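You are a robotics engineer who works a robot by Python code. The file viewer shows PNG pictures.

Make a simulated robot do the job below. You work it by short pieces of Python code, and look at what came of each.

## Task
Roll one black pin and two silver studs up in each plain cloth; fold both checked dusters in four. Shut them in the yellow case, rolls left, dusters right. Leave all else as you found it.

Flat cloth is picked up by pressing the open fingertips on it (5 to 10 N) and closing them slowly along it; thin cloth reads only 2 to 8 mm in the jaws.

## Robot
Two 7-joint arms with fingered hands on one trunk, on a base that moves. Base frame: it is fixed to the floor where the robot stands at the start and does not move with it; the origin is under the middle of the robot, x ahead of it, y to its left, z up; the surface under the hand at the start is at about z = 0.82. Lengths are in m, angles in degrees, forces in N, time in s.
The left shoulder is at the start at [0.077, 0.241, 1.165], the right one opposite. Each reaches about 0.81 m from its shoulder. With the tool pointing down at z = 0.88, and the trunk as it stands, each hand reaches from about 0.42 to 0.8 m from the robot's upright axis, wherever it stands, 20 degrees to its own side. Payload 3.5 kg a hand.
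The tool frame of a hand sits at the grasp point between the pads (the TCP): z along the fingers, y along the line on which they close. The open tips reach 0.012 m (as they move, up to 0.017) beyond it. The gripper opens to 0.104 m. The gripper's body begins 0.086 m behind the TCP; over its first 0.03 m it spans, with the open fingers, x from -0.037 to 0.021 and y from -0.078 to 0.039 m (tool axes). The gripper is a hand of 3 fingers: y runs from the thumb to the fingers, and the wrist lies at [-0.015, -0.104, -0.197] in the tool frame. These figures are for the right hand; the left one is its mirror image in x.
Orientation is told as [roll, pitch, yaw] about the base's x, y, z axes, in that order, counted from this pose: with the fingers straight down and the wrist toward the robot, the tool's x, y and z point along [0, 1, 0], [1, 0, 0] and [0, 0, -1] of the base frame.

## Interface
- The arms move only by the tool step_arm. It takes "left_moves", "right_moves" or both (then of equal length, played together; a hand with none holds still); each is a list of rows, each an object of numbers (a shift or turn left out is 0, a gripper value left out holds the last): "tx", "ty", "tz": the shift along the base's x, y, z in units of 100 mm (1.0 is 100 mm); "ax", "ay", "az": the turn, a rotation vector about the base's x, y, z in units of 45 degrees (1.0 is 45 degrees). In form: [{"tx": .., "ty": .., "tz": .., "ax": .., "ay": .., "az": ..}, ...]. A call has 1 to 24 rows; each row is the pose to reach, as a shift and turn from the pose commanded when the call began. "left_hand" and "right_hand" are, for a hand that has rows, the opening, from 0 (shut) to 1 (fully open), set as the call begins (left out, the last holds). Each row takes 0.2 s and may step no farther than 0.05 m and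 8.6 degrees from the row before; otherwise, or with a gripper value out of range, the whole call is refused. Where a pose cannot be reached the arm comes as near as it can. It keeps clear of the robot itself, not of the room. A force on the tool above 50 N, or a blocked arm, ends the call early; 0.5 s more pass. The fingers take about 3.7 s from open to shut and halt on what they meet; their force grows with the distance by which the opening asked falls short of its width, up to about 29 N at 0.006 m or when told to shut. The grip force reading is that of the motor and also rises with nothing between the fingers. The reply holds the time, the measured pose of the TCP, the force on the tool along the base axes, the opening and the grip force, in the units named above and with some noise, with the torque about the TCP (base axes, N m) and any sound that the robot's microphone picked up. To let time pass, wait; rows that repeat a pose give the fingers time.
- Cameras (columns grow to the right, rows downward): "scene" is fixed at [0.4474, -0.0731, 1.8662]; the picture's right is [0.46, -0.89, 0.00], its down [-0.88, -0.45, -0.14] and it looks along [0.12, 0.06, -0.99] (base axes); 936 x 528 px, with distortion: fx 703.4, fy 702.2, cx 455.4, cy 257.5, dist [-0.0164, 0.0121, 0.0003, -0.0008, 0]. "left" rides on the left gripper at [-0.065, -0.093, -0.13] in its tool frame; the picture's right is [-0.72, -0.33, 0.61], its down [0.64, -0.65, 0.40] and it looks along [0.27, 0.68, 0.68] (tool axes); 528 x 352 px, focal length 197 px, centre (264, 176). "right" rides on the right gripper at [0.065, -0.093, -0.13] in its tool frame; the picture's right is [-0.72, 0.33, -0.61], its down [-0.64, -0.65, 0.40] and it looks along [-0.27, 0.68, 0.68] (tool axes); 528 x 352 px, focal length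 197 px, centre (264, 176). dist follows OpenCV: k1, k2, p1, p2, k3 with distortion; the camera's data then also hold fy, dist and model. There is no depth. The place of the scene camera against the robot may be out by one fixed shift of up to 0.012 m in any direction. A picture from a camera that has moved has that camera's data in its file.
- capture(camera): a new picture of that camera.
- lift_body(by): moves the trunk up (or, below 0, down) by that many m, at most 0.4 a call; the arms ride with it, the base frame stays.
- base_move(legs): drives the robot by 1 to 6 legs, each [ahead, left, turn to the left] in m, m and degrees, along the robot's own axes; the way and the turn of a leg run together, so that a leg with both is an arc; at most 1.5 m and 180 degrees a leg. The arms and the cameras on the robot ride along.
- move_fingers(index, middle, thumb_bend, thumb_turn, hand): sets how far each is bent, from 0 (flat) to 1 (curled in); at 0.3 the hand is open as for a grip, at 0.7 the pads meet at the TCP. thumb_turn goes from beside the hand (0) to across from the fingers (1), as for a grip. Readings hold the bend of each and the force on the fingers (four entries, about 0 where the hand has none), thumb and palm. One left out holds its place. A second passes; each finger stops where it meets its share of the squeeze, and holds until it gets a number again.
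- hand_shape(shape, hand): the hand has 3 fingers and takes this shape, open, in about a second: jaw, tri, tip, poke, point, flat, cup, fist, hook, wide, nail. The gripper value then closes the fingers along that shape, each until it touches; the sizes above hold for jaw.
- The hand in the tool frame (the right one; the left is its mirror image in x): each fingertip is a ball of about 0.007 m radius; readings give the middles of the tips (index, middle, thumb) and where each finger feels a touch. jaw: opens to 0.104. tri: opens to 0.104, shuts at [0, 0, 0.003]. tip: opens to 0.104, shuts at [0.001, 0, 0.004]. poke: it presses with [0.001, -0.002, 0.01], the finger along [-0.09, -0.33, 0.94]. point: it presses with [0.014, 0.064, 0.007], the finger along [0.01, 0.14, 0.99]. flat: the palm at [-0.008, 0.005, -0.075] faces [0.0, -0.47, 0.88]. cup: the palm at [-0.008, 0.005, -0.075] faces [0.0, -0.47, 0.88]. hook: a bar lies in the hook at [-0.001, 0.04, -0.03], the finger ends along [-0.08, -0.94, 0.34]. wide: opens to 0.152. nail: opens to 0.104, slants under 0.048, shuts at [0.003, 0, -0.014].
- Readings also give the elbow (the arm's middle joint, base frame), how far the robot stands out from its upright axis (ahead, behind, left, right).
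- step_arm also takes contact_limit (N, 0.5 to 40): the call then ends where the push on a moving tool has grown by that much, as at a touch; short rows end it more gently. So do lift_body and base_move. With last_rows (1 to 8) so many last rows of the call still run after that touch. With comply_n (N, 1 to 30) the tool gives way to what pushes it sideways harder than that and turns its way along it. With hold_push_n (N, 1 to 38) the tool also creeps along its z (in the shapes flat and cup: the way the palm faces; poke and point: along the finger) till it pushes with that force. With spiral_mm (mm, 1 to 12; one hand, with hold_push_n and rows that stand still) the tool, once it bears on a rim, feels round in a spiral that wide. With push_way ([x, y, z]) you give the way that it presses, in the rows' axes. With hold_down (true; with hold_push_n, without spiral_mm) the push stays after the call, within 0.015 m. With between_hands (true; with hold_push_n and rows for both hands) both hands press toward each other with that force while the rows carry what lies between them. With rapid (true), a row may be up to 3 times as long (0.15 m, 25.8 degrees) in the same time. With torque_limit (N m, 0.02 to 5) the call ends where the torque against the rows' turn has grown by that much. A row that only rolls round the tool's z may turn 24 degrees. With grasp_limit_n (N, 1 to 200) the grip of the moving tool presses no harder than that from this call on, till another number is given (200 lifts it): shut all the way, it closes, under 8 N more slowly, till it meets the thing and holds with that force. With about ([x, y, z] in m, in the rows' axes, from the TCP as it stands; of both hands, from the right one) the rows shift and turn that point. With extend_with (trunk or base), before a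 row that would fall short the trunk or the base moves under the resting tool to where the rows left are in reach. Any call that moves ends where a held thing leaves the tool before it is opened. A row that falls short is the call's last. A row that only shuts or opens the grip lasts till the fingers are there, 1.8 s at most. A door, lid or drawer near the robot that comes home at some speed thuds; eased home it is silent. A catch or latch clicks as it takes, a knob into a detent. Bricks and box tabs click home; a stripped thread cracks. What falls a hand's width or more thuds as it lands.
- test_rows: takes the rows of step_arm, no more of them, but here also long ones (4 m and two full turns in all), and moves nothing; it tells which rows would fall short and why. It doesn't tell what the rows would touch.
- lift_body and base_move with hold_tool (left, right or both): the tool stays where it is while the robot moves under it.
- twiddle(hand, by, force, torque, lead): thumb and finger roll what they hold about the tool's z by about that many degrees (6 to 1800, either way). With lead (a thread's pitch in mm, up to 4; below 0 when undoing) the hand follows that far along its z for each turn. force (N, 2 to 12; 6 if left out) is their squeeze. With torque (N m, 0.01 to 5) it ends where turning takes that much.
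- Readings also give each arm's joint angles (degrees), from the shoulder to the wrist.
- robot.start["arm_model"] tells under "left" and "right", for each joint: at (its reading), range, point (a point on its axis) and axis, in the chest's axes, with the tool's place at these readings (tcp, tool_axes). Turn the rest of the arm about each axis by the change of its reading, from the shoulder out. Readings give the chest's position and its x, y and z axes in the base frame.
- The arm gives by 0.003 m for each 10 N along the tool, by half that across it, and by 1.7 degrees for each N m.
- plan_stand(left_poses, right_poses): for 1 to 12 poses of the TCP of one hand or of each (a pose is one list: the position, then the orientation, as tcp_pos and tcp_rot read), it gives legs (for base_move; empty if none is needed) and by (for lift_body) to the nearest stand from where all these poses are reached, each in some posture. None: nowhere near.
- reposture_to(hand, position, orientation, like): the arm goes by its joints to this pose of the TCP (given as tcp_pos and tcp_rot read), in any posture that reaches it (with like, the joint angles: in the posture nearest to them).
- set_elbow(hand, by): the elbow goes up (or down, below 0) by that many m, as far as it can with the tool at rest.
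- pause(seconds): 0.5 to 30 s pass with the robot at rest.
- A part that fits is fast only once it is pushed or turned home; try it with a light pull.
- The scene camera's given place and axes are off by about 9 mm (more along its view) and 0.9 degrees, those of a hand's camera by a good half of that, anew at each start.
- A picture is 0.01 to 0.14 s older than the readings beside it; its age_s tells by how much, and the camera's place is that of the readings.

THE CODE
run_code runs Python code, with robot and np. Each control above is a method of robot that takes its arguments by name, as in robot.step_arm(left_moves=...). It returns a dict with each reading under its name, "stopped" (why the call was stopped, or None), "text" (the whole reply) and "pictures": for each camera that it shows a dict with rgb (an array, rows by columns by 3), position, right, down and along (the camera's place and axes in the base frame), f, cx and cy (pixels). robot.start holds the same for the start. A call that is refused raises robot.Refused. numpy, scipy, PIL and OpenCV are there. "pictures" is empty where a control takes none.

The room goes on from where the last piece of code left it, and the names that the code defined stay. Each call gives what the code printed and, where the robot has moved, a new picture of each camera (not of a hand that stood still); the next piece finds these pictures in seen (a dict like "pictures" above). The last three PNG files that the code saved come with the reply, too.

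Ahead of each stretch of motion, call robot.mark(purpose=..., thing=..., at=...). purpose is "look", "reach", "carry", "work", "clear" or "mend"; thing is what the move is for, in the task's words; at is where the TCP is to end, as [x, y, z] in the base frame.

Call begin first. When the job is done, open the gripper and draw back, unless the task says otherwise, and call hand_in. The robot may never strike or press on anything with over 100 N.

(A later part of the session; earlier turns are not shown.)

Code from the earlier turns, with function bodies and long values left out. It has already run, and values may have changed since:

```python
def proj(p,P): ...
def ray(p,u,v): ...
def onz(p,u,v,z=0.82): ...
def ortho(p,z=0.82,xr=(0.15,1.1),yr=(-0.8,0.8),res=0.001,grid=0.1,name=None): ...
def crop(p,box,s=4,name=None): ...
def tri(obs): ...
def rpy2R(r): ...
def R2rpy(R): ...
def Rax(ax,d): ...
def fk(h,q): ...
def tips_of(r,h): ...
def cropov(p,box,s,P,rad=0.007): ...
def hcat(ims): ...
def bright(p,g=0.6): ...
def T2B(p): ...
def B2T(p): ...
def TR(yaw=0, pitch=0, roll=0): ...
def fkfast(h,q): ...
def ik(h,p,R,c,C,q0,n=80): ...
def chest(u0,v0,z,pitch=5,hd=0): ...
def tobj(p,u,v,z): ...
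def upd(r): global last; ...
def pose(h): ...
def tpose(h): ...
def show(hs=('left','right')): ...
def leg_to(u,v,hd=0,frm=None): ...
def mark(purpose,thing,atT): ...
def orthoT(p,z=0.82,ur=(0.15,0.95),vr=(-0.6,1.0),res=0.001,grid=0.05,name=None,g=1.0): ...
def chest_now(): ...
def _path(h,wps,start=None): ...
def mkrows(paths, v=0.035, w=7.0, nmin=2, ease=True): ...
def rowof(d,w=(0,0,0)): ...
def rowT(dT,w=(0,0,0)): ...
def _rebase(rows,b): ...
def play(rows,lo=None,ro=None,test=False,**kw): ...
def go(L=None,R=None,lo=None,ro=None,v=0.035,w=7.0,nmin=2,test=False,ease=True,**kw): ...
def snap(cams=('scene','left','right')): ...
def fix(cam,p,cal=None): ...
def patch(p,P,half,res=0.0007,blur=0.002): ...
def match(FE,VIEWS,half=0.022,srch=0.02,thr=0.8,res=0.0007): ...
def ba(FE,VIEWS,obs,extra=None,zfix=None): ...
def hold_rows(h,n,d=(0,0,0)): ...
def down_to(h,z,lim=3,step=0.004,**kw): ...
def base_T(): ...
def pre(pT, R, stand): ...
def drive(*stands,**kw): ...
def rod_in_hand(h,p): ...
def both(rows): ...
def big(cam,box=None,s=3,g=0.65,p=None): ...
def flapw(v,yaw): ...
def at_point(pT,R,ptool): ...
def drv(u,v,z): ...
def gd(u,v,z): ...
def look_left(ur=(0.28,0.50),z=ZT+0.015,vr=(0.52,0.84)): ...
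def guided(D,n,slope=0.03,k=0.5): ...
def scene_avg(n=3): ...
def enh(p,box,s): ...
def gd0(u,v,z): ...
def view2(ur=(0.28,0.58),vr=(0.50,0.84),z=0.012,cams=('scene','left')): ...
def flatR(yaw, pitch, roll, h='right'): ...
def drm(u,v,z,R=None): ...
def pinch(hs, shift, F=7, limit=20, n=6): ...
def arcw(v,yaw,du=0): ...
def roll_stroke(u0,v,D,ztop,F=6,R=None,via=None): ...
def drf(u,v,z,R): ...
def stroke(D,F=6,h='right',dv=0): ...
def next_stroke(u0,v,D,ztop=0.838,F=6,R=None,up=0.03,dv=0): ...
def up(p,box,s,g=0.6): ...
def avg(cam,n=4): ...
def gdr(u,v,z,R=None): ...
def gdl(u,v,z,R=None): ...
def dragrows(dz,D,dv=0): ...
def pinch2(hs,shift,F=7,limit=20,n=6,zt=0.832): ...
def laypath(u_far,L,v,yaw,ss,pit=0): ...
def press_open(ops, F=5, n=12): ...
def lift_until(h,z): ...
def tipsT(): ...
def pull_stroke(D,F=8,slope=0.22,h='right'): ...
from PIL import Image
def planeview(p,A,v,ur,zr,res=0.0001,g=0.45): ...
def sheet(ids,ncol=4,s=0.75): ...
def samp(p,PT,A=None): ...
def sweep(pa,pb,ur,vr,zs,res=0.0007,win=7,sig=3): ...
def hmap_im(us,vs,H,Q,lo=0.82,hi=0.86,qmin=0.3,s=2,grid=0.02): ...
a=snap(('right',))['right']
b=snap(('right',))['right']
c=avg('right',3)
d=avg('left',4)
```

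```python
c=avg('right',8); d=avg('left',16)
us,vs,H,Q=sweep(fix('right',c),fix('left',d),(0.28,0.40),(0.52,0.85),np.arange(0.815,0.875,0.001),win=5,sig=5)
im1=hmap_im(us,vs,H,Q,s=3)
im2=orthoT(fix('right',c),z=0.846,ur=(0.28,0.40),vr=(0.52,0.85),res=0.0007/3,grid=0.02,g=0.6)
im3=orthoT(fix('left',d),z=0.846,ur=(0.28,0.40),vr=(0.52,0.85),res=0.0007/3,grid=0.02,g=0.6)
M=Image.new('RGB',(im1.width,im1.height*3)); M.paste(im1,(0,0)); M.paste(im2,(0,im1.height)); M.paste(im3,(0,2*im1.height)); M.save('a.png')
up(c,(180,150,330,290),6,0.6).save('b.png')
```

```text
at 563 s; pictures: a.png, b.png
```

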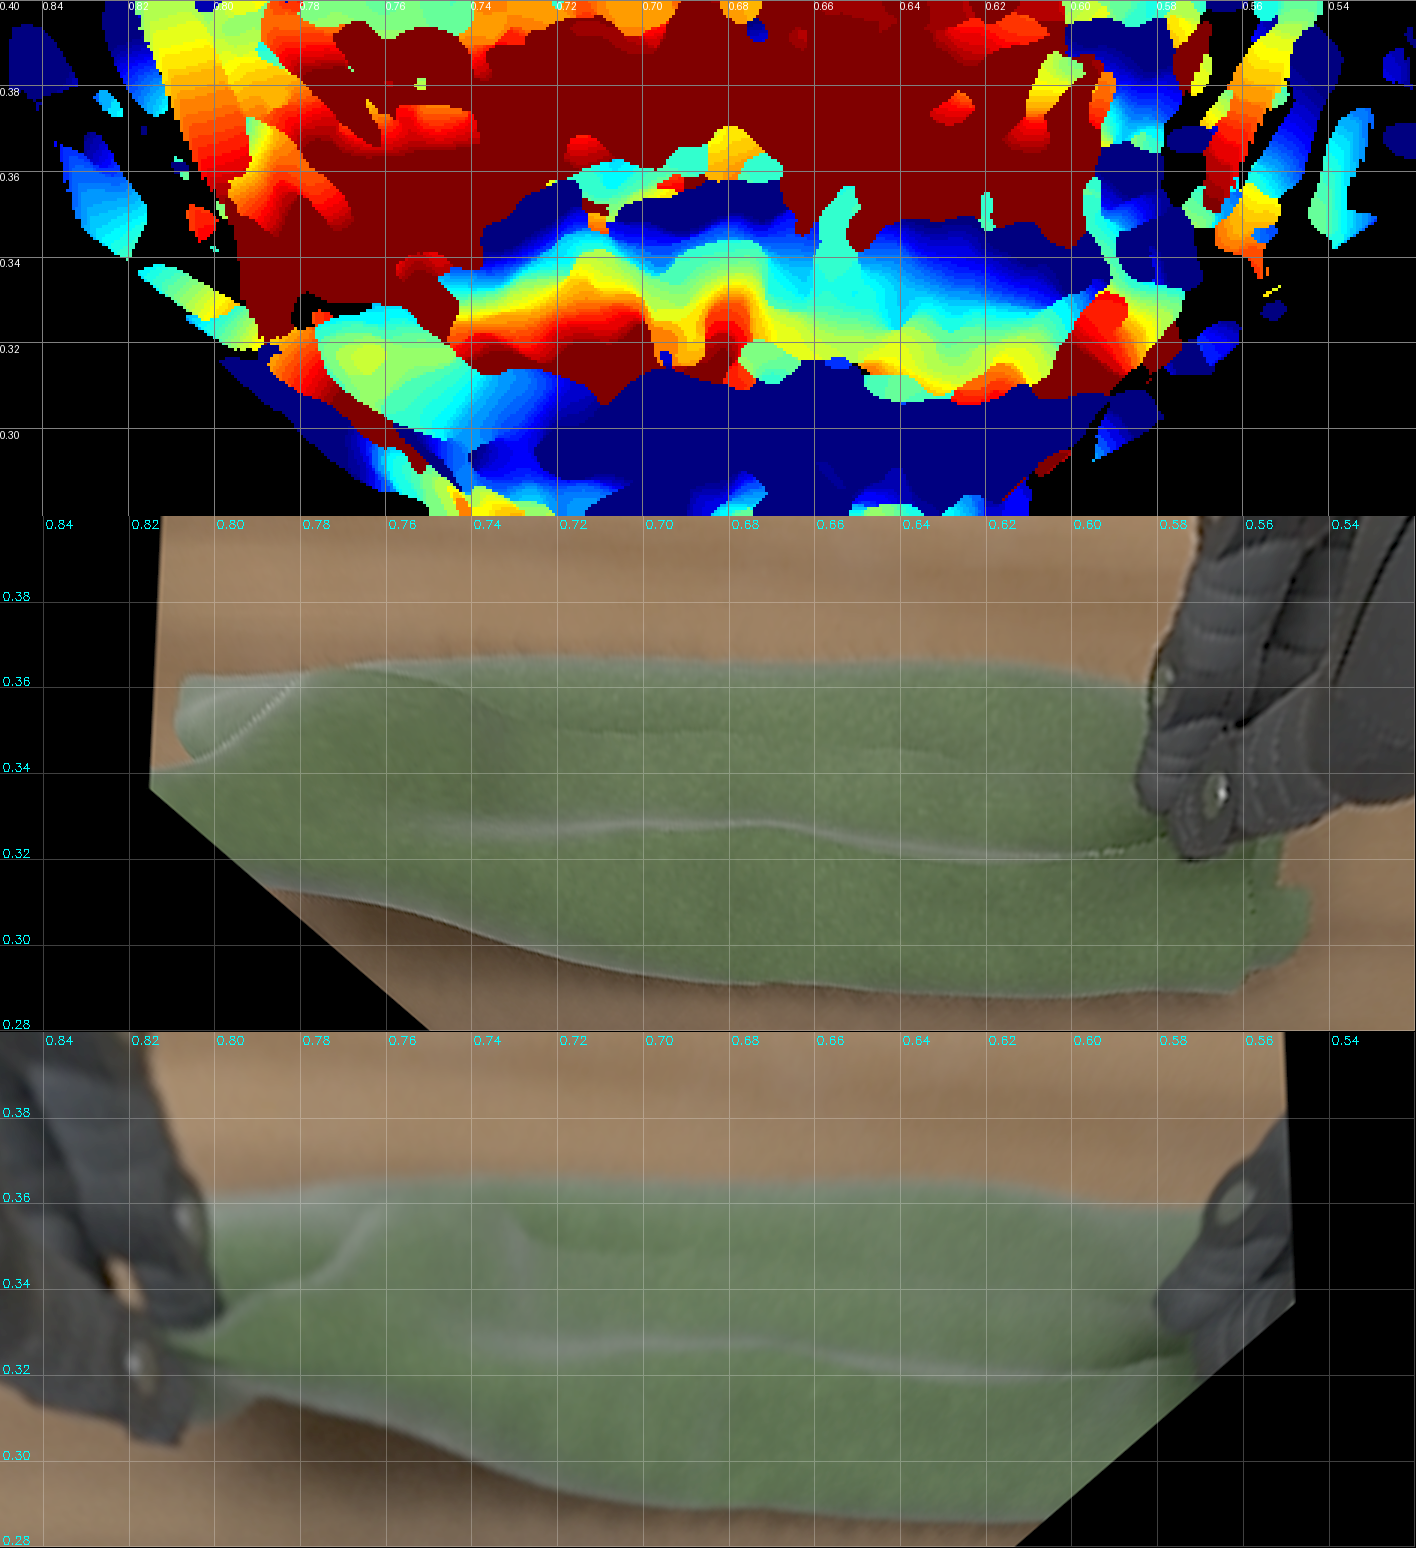

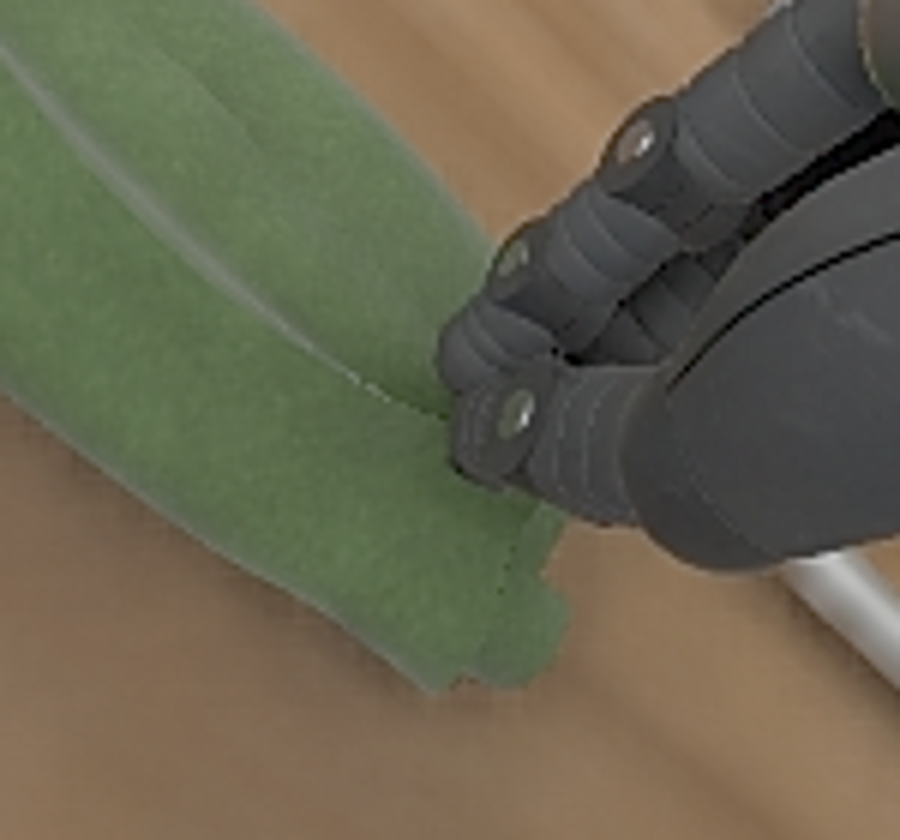

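```python
mark('mend','green cloth: pinch the outer end, right corner',(0.313,0.575,0.845))
go(R=[((0.320,0.575,0.862),TR(0,2)),((0.320,0.575,0.8445),TR(0,2))],ro=0.027,v=0.005,nmin=7); show(['right'])
a=snap(('right',))['right']
play({'right':[rowT((-0.007*x,0,0)) for x in (0.25,0.5,0.75,1,1,1)]},ro=0,grasp_limit_n=20); show(['right'])
b=snap(('right',))['right']
go(R=[((0.303,0.578,0.872),TR(0,0))],v=0.008,nmin=3); show(['right'])
c=avg('right',3); d=avg('left',4)
hcat([up(x,(110,100,330,330),2.2,0.7) for x in (a,b,c)]).save('a.png'); up(d,(200,0,528,352),2.5,0.7).save('b.png')
orthoT(fix('scene',avg('scene',6)),z=0.842,ur=(0.26,0.42),vr=(0.52,0.85),res=0.0003,grid=0.02,g=0.6).save('c.png')
```

```text
right T [0.3214 0.5754 0.8483] ypr [-0.1  1.4  0.1] F [ 0.3 -0.3  6.3] open 0.0277 grip 0.1 q [ 53  28 -60 115  21 -94  64]
t 565.0 base [-0.1692  0.6774] -0.7 stopped None
right T [0.3132 0.5755 0.8447] ypr [-0.1  1.9 -0. ] F [ 0.3 -0.1  0.1] open 0.0 grip 20.3 q [ 52  28 -61 116  20 -94  64]
t 566.7 base [-0.1692  0.6774] -0.7 stopped None
right T [0.3027 0.5782 0.8721] ypr [-0.1  0.1  0. ] F [-0.1  0.3 -0.9] open 0.0 grip 2.9 q [  53   28  -60  122   20 -100   65]
t 569.1 base [-0.1692  0.6774] -0.7 stopped None
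at 569 s; pictures: scene, right, a.png, b.png, c.png
```

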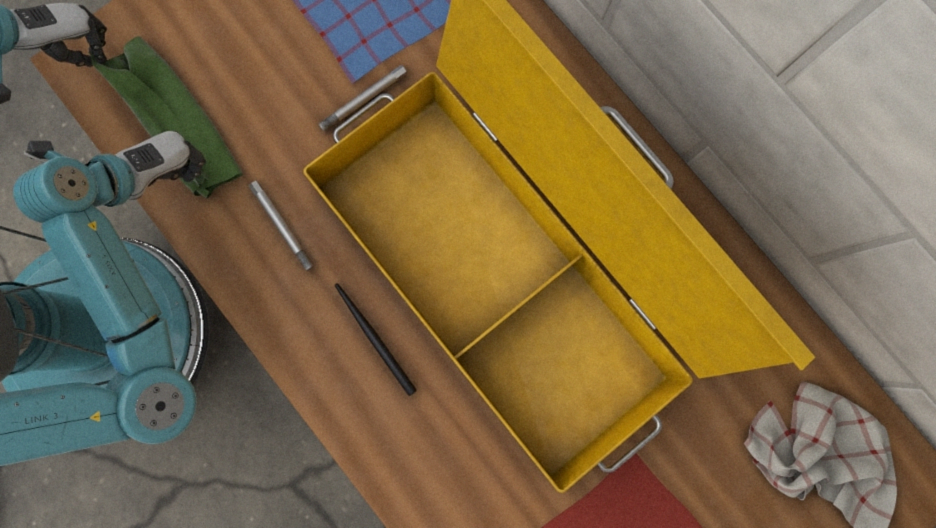

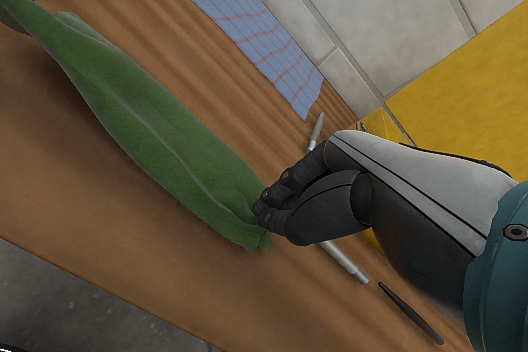

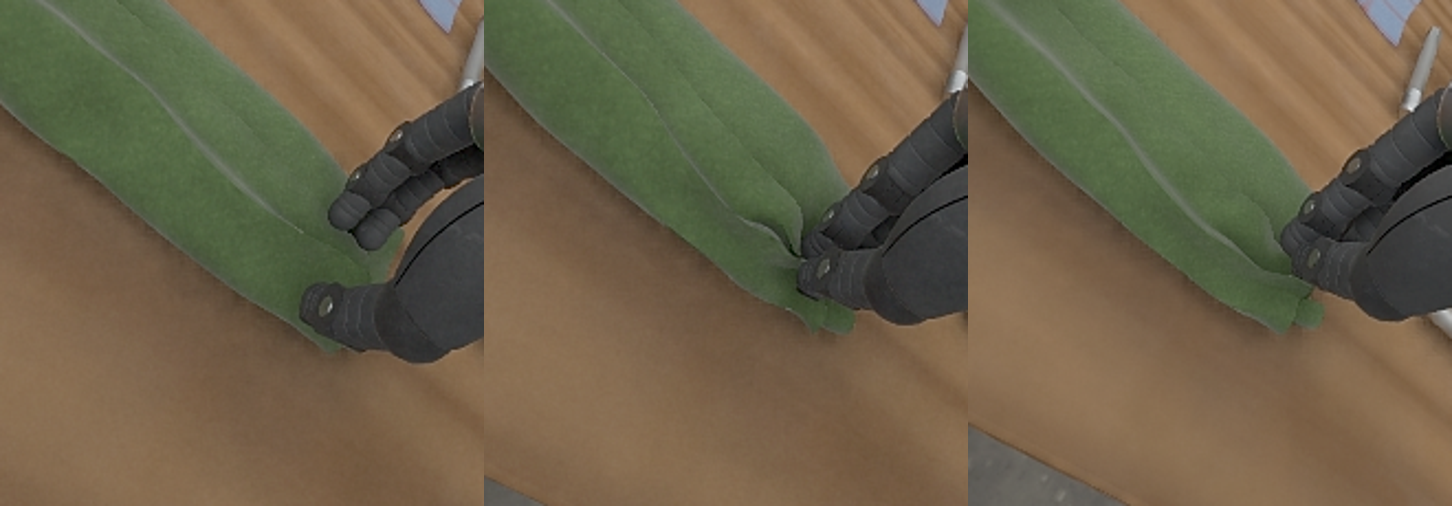

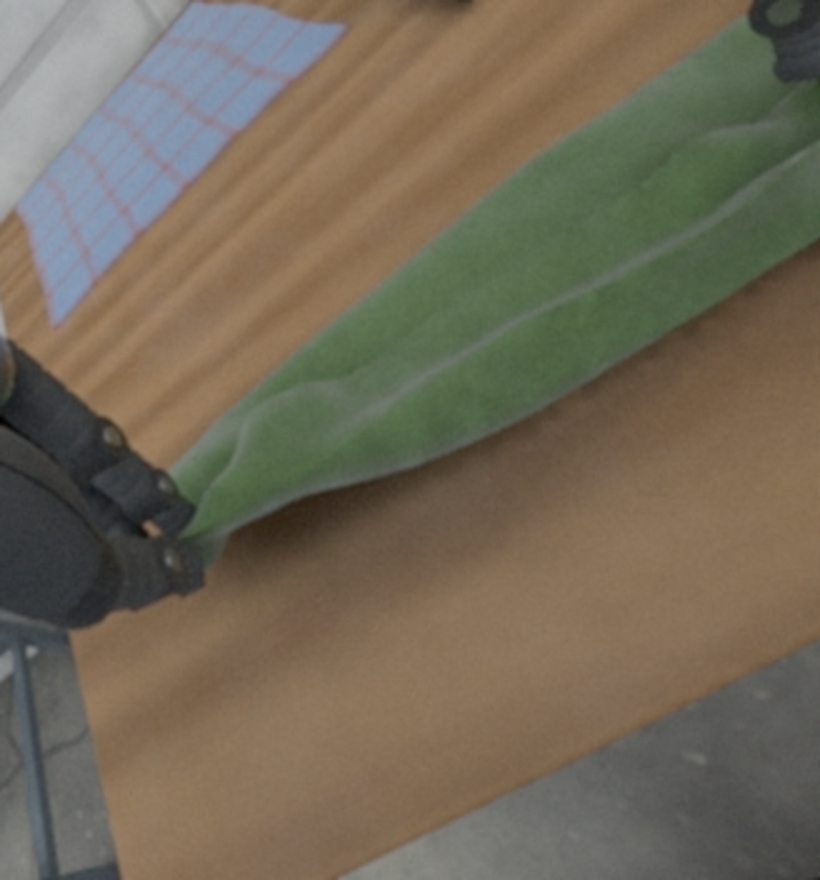

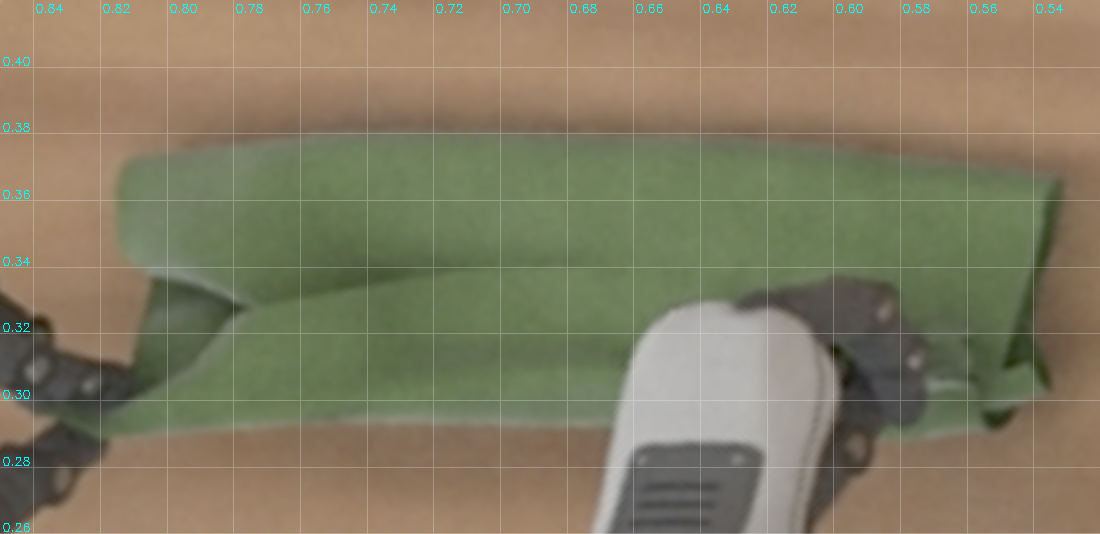

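```python
mark('mend','green cloth: open the outer layer',(0.25,0.795,0.845))
go(L=[((0.272,0.797,0.872),TR(0,0)),((0.252,0.793,0.846),TR(0,0))],R=[((0.305,0.59,0.885),TR(0,0)),((0.305,0.60,0.89),TR(0,0))],ro=0.028,v=0.008,nmin=7); show()
c=avg('right',4); d=avg('left',8)
up(c,(0,0,328,352),2.8,0.65).save('a.png'); up(d,(200,0,528,352),2.8,0.65).save('b.png')
orthoT(fix('scene',avg('scene',6)),z=0.835,ur=(0.22,0.42),vr=(0.52,0.85),res=0.0003,grid=0.02,g=0.6).save('c.png')
```

```text
left T [0.2522 0.7929 0.8461] ypr [-0.   0.2 -0.1] F [ 0.6 -1.1  1.3] open 0.0 grip 18.2 q [ 60  39 -77 132  22 -96  82]
right T [0.3049 0.5998 0.8893] ypr [-0.1  0.2  0. ] F [ 0.2 -0.1 -0.8] open 0.028 grip 0.1 q [  56   24  -61  120   22 -103   66]
t 571.5 base [-0.1692  0.6774] -0.7 stopped None
at 572 s; pictures: scene, right, left, a.png, b.png, c.png
```

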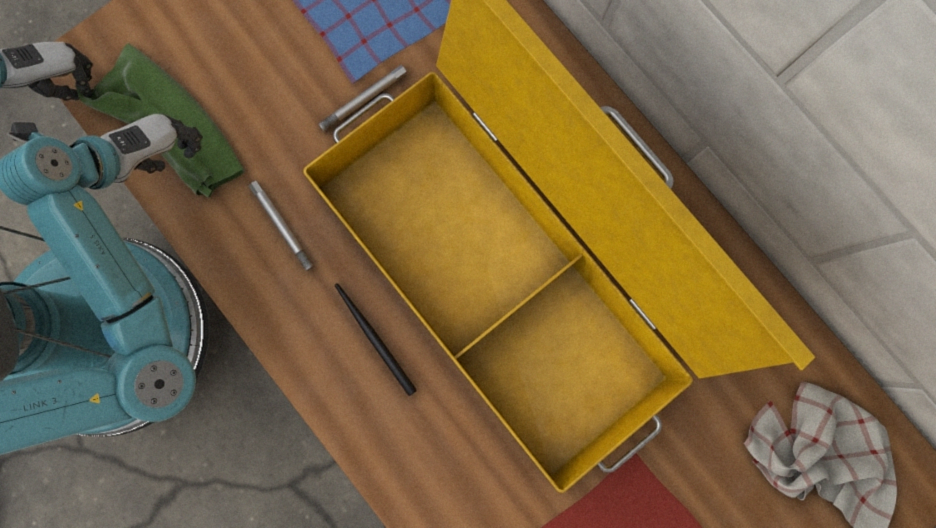

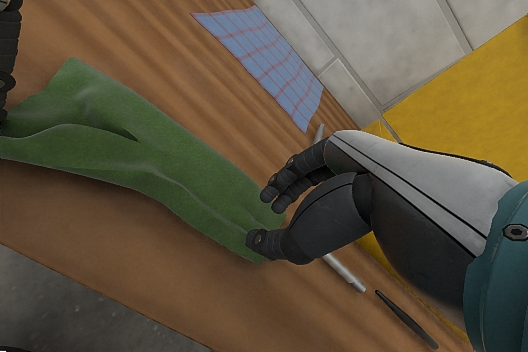

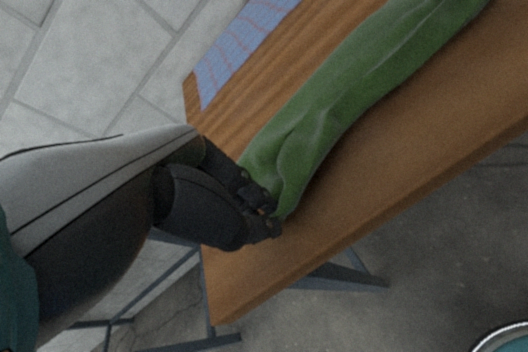

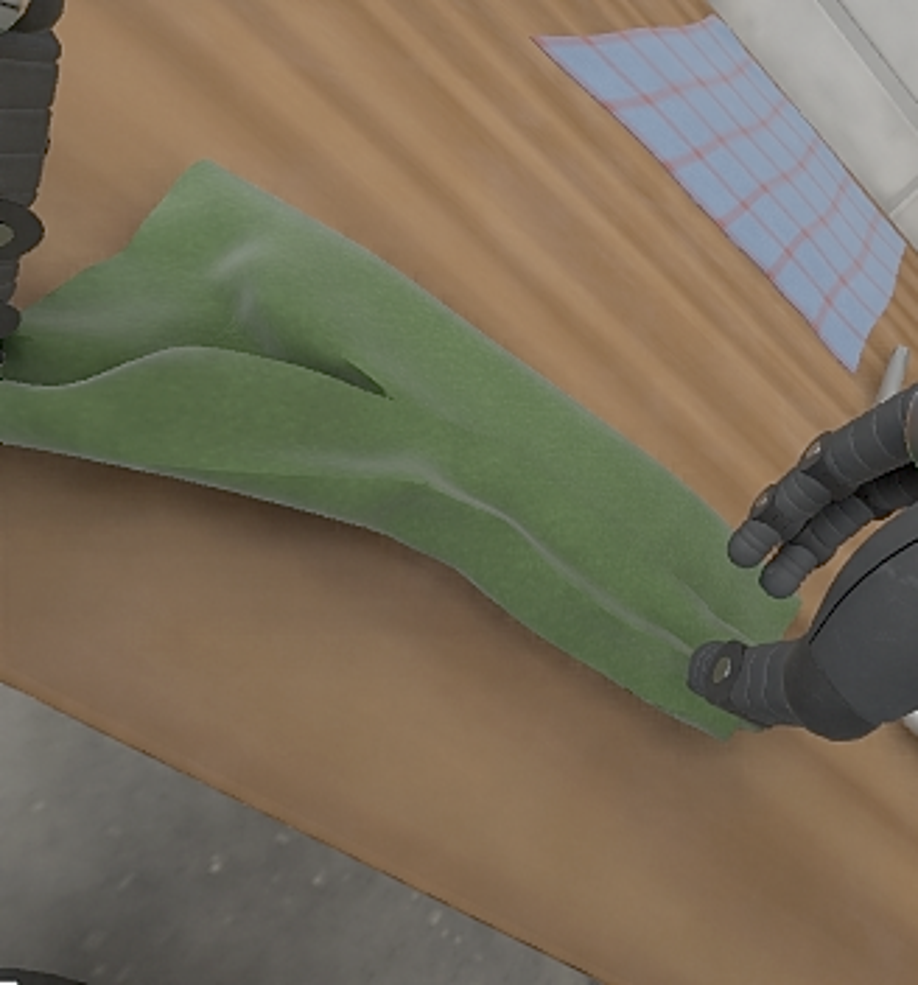

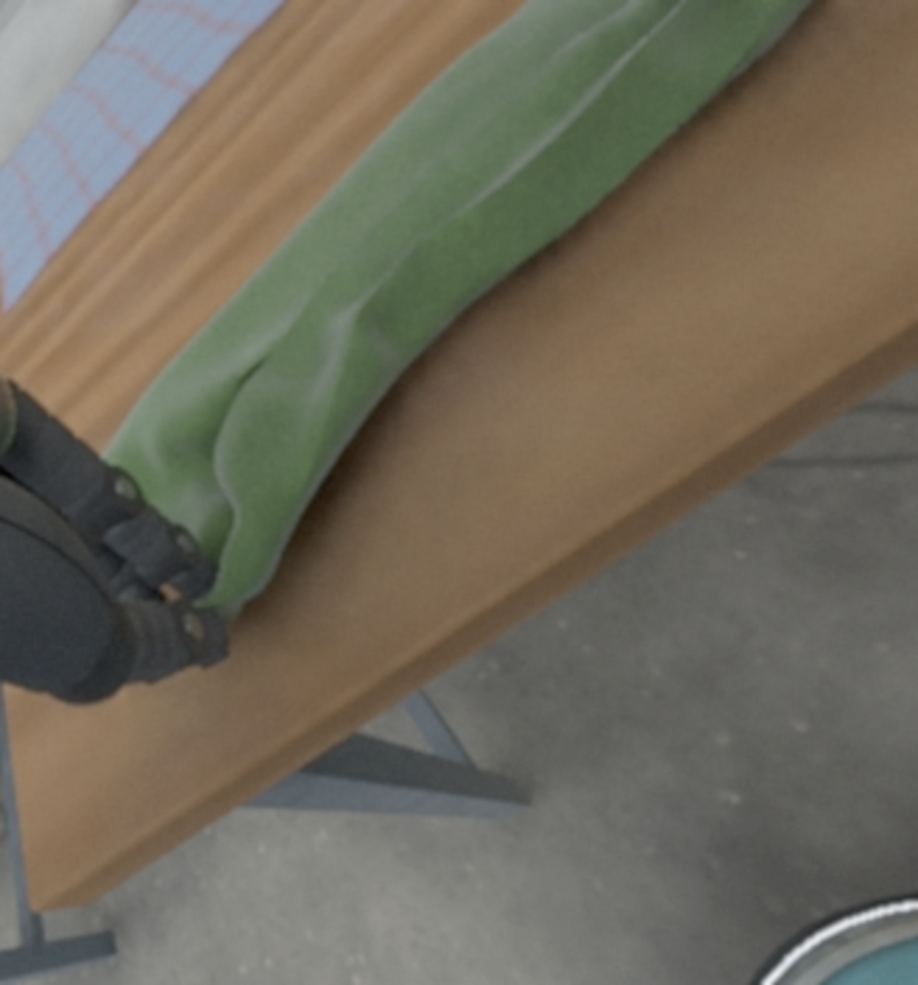

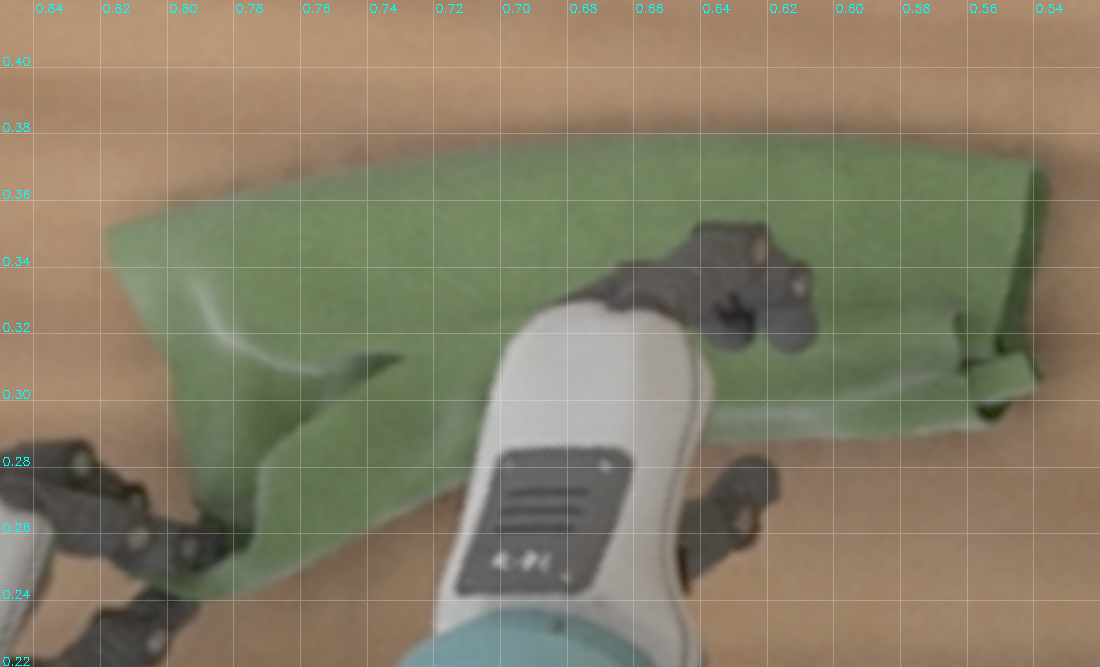

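```python
def hand_pts(h,pT,R):
    s=1 if h=='right' else -1
    pts={'cam':[s*0.065,-0.093,-0.13],'b1':[s*0.021,0.039,-0.10],'b2':[s*0.021,-0.078,-0.10],'wrist':[-s*0.015,-0.104,-0.197],'tcp':[0,0,0]}
    return {k:np.array(pT)+B2T(R@np.array(v)) for k,v in pts.items()}
for lr,rr,rv in ((-30,22,0.715),(-35,25,0.725),(-25,25,0.71)):
    A_=hand_pts('left',(0.268,0.785,0.868),TR(0,0,lr)); B_=hand_pts('right',(0.295,rv,0.85),TR(0,0,rr))
    print(lr,rr,sorted([(round(np.linalg.norm(A_[a]-B_[b]),3),a,b) for a in A_ for b in B_])[:4])
    go(L=[((0.268,0.785,0.868),TR(0,0,lr))],R=[((0.295,rv,0.85),TR(0,0,rr))],test=True)
```

```text
-30 22 [(np.float64(0.075), 'cam', 'cam'), (np.float64(0.077), 'tcp', 'tcp'), (np.float64(0.096), 'b2', 'cam'), (np.float64(0.123), 'cam', 'b2')]
6 rows: every row is in reach
left fingertips at the last pose, as now bent (base frame): [[0.56, 0.602, 0.868], [0.567, 0.617, 0.859], [0.55, 0.613, 0.865]]
right fingertips at the last pose, as now bent (base frame): [[0.58, 0.534, 0.849], [0.574, 0.519, 0.843], [0.538, 0.546, 0.847]]
-35 25 [(np.float64(0.068), 'tcp', 'tcp'), (np.float64(0.084), 'cam', 'cam'), (np.float64(0.103), 'b2', 'cam'), (np.float64(0.127), 'b1', 'b1')]
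7 rows: every row is in reach
left fingertips at the last pose, as now bent (base frame): [[0.56, 0.602, 0.869], [0.566, 0.616, 0.858], [0.549, 0.613, 0.865]]
right fingertips at the last pose, as now bent (base frame): [[0.584, 0.543, 0.849], [0.578, 0.529, 0.842], [0.542, 0.555, 0.848]]
-25 25 [(np.float64(0.074), 'cam', 'cam'), (np.float64(0.082), 'tcp', 'tcp'), (np.float64(0.099), 'b2', 'cam'), (np.float64(0.121), 'cam', 'b2')]
6 rows: every row is in reach
left fingertips at the last pose, as now bent (base frame): [[0.56, 0.602, 0.868], [0.567, 0.618, 0.86], [0.55, 0.613, 0.865]]
right fingertips at the last pose, as now bent (base frame): [[0.578, 0.529, 0.849], [0.572, 0.515, 0.842], [0.536, 0.541, 0.848]]
at 572 s; pictures: scene
```

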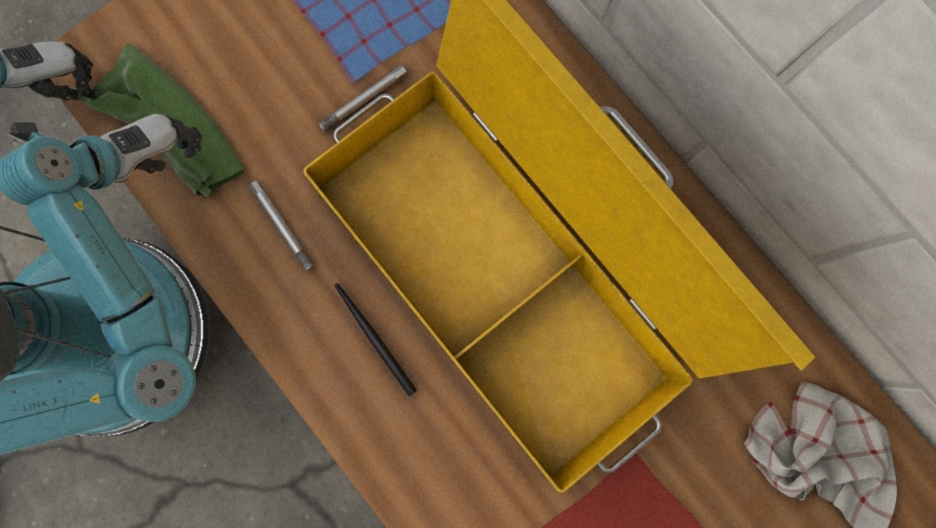

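```python
mark('mend','green cloth: take the free outer edge',(0.315,0.70,0.855))
go(L=[((0.283,0.782,0.880),TR(0,0,-30))],R=[((0.322,0.70,0.888),TR(0,0,22))],ro=0.034,v=0.02,w=6); show()
c=avg('right',4); d=avg('left',8)
up(c,(0,0,348,352),2.8,0.65).save('a.png'); up(d,(180,0,528,352),2.8,0.65).save('b.png')
orthoT(fix('scene',avg('scene',6)),z=0.845,ur=(0.22,0.42),vr=(0.52,0.85),res=0.0003,grid=0.02,g=0.6).save('c.png')
```

```text
left T [0.2828 0.7823 0.8796] ypr [  0.1  -0.1 -29.9] F [-0.6  0.3  1.5] open 0.0 grip 18.0 q [ 53  54 -66 130  31 -59  87]
right T [0.3223 0.6999 0.8883] ypr [-0.2 -0.1 21.8] F [ 0.3 -0.6  0.3] open 0.0329 grip 0.1 q [ 50  16 -56 112  20 -86  73]
t 573.4 base [-0.1692  0.6774] -0.7 stopped None
at 573 s; pictures: scene, right, left, a.png, b.png, c.png
```

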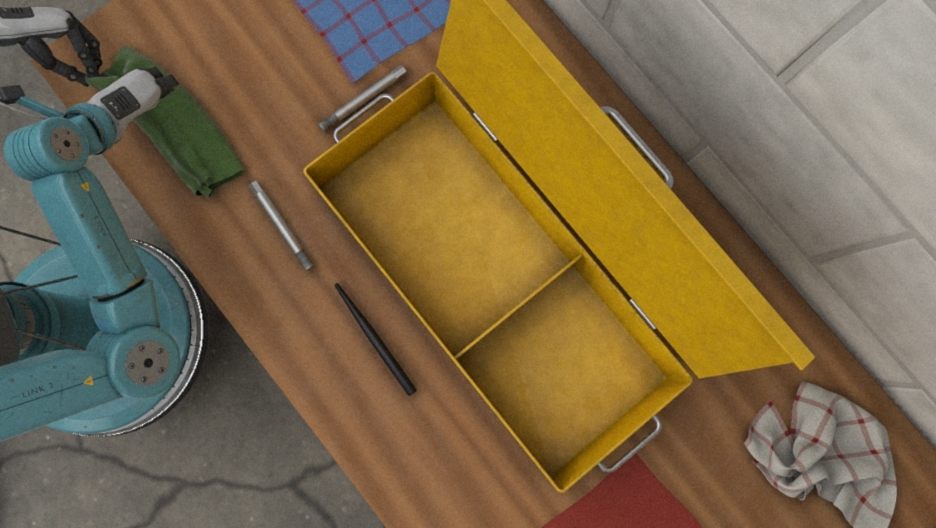

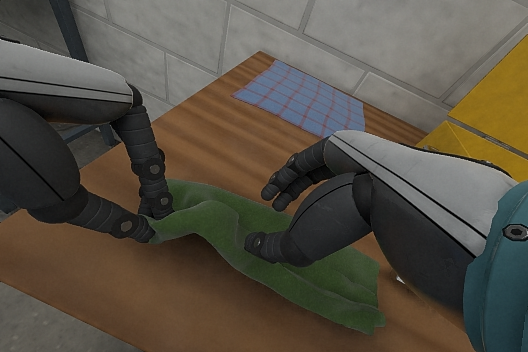

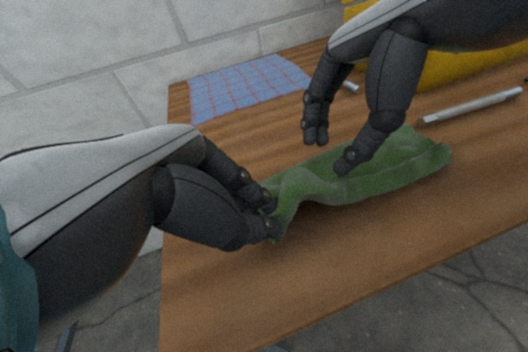

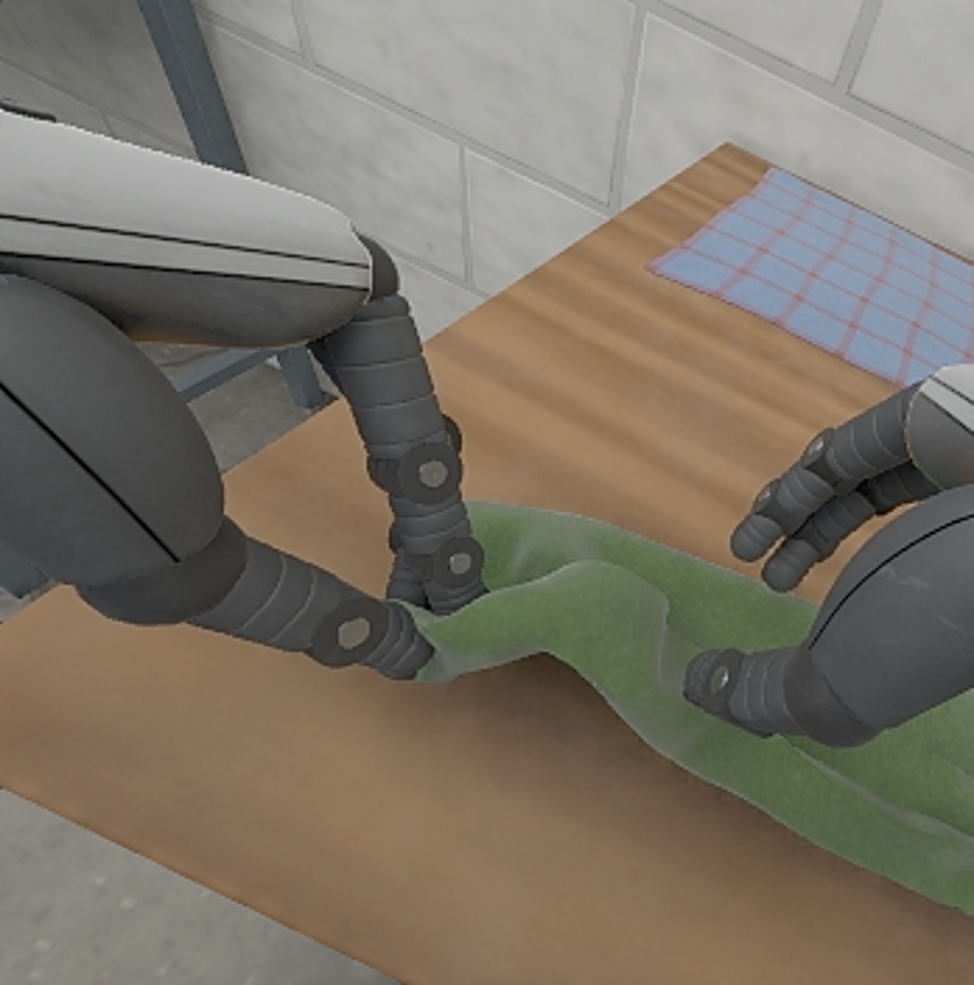

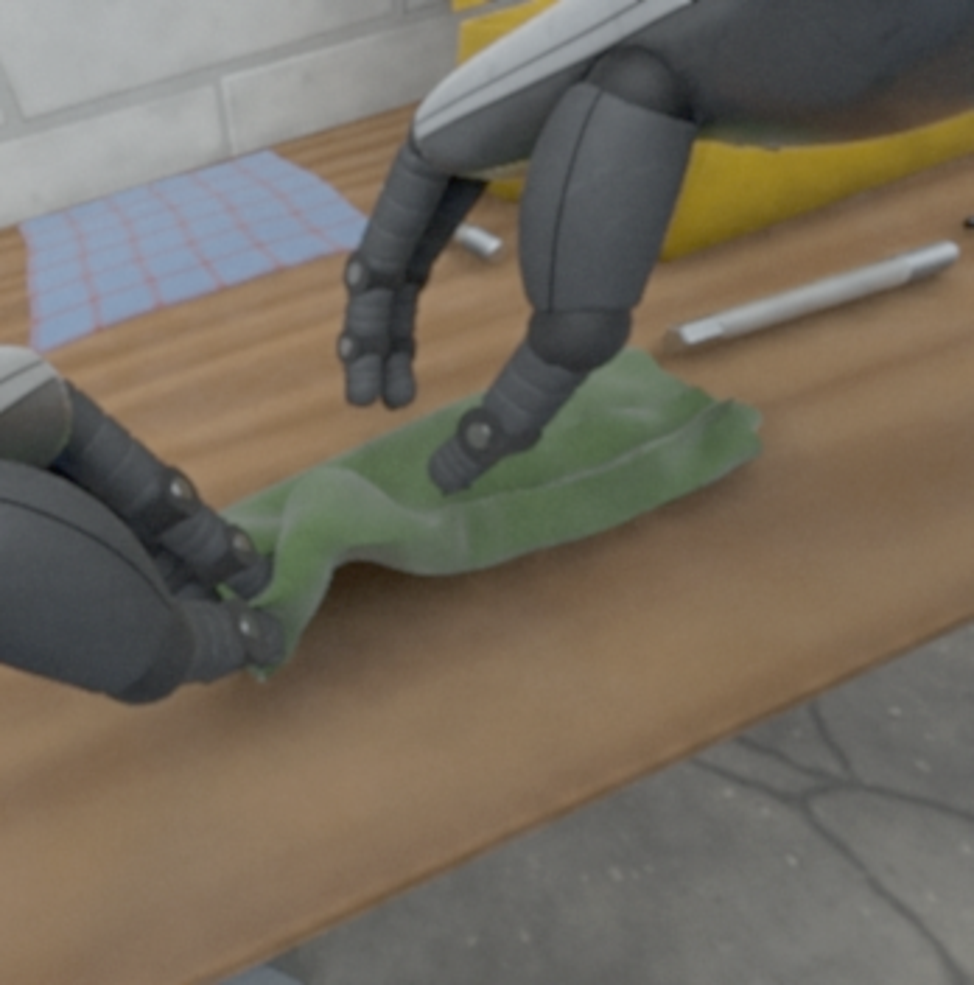

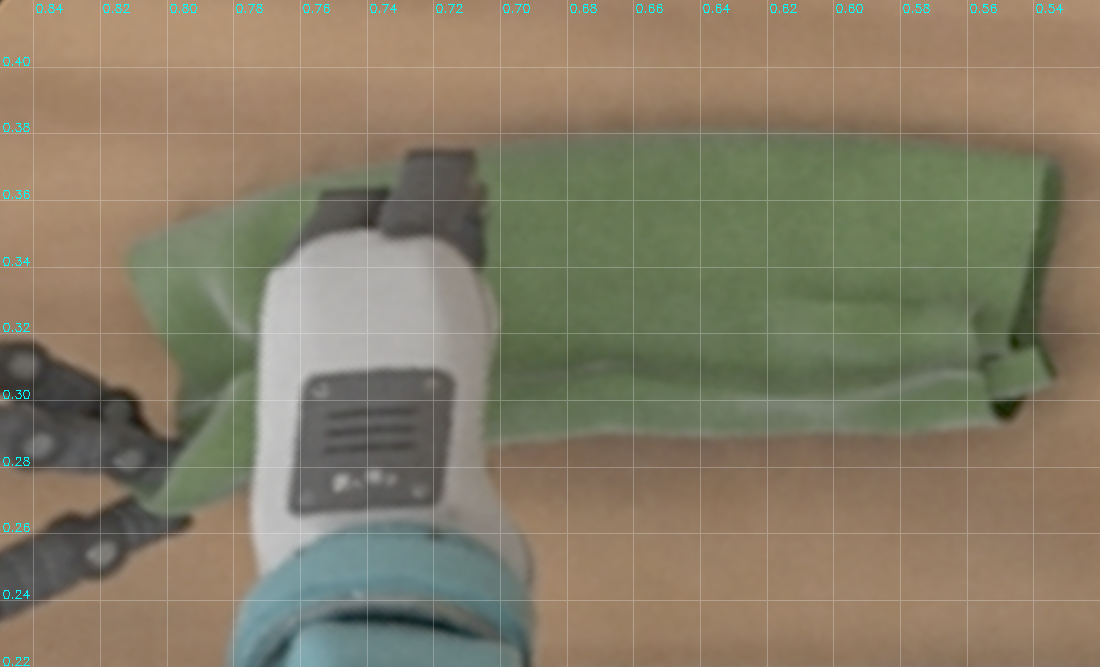

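```python
cf=fix('right',c); df=fix('left',d)
def tri2(a,b,pa=None,pb=None):
    r=tri([(pa or cf,a[0],a[1]),(pb or df,b[0],b[1])]); return r
for a,b in (((590,562),(330,467)),((665,600),(385,495)),((668,660),(420,515)),((490,595),(285,520))):
    print(tri2((a[0]/2.8,a[1]/2.8),(b[0]/2.8+180,b[1]/2.8)))
```

```text
(array([0.5751, 0.5583, 0.9043]), [array([-0.1,  2.5]), array([-1.7, -1.5])])
(array([0.5774, 0.5329, 0.8736]), [array([-1. ,  7.3]), array([-4.5, -4.8])])
(array([0.563 , 0.5297, 0.8669]), [array([-0.3,  4.6]), array([-3.1, -2.7])])
(array([0.5679, 0.5813, 0.9031]), [array([-0. , -2.7]), array([1.9, 1.5])])
at 573 s; pictures: none, as the robot has not moved
```

```python
mark('mend','green cloth: run along the outer edge to its right corner',(0.295,0.62,0.85))
W=[((0.312,0.722,0.903),TR(0,0,28)),((0.304,0.732,0.885),TR(0,0,28)),((0.302,0.728,0.856),TR(0,0,26))]
go(R=W,test=True)
go(R=W,ro=0.042,v=0.012,nmin=8); show(['right'])
c1=avg('right',2); d1=avg('left',4)
go(R=[((0.297,0.70,0.853),TR(0,0,18)),((0.293,0.665,0.851),TR(0,0,10))],v=0.008,nmin=6); show()
c=avg('right',3); d=avg('left',6)
hcat([up(c1,(100,100,400,352),2.6,0.65),up(c,(100,100,400,352),2.6,0.65)]).save('a.png'); hcat([up(d1,(200,40,500,292),2.6,0.65),up(d,(200,40,500,292),2.6,0.65)]).save('b.png')
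```

```text
4 rows: every row is in reach
right fingertips at the last pose, as now bent (base frame): [[0.594, 0.542, 0.855], [0.588, 0.528, 0.848], [0.547, 0.556, 0.853]]
right T [0.3016 0.7281 0.8558] ypr [ 0.2 -0.3 26.2] F [0.8 0.  1.2] open 0.0401 grip 0.1 q [ 45  14 -59 111  14 -78  76]
t 575.7 base [-0.1692  0.6774] -0.7 stopped None
left T [0.2826 0.7822 0.8795] ypr [  0.   -0.1 -29.8] F [-0.8  0.2  1.5] open 0.0 grip 18.5 q [ 53  54 -66 130  31 -59  87]
right T [0.2935 0.6649 0.8516] ypr [ 0.1  0.2 10.1] F [-0.1  0.2  0.1] open 0.0401 grip 0.0 q [ 49  18 -62 116  15 -93  72]
t 578.0 base [-0.1692  0.6774] -0.7 stopped None
at 578 s; pictures: scene, right, a.png, b.png
```

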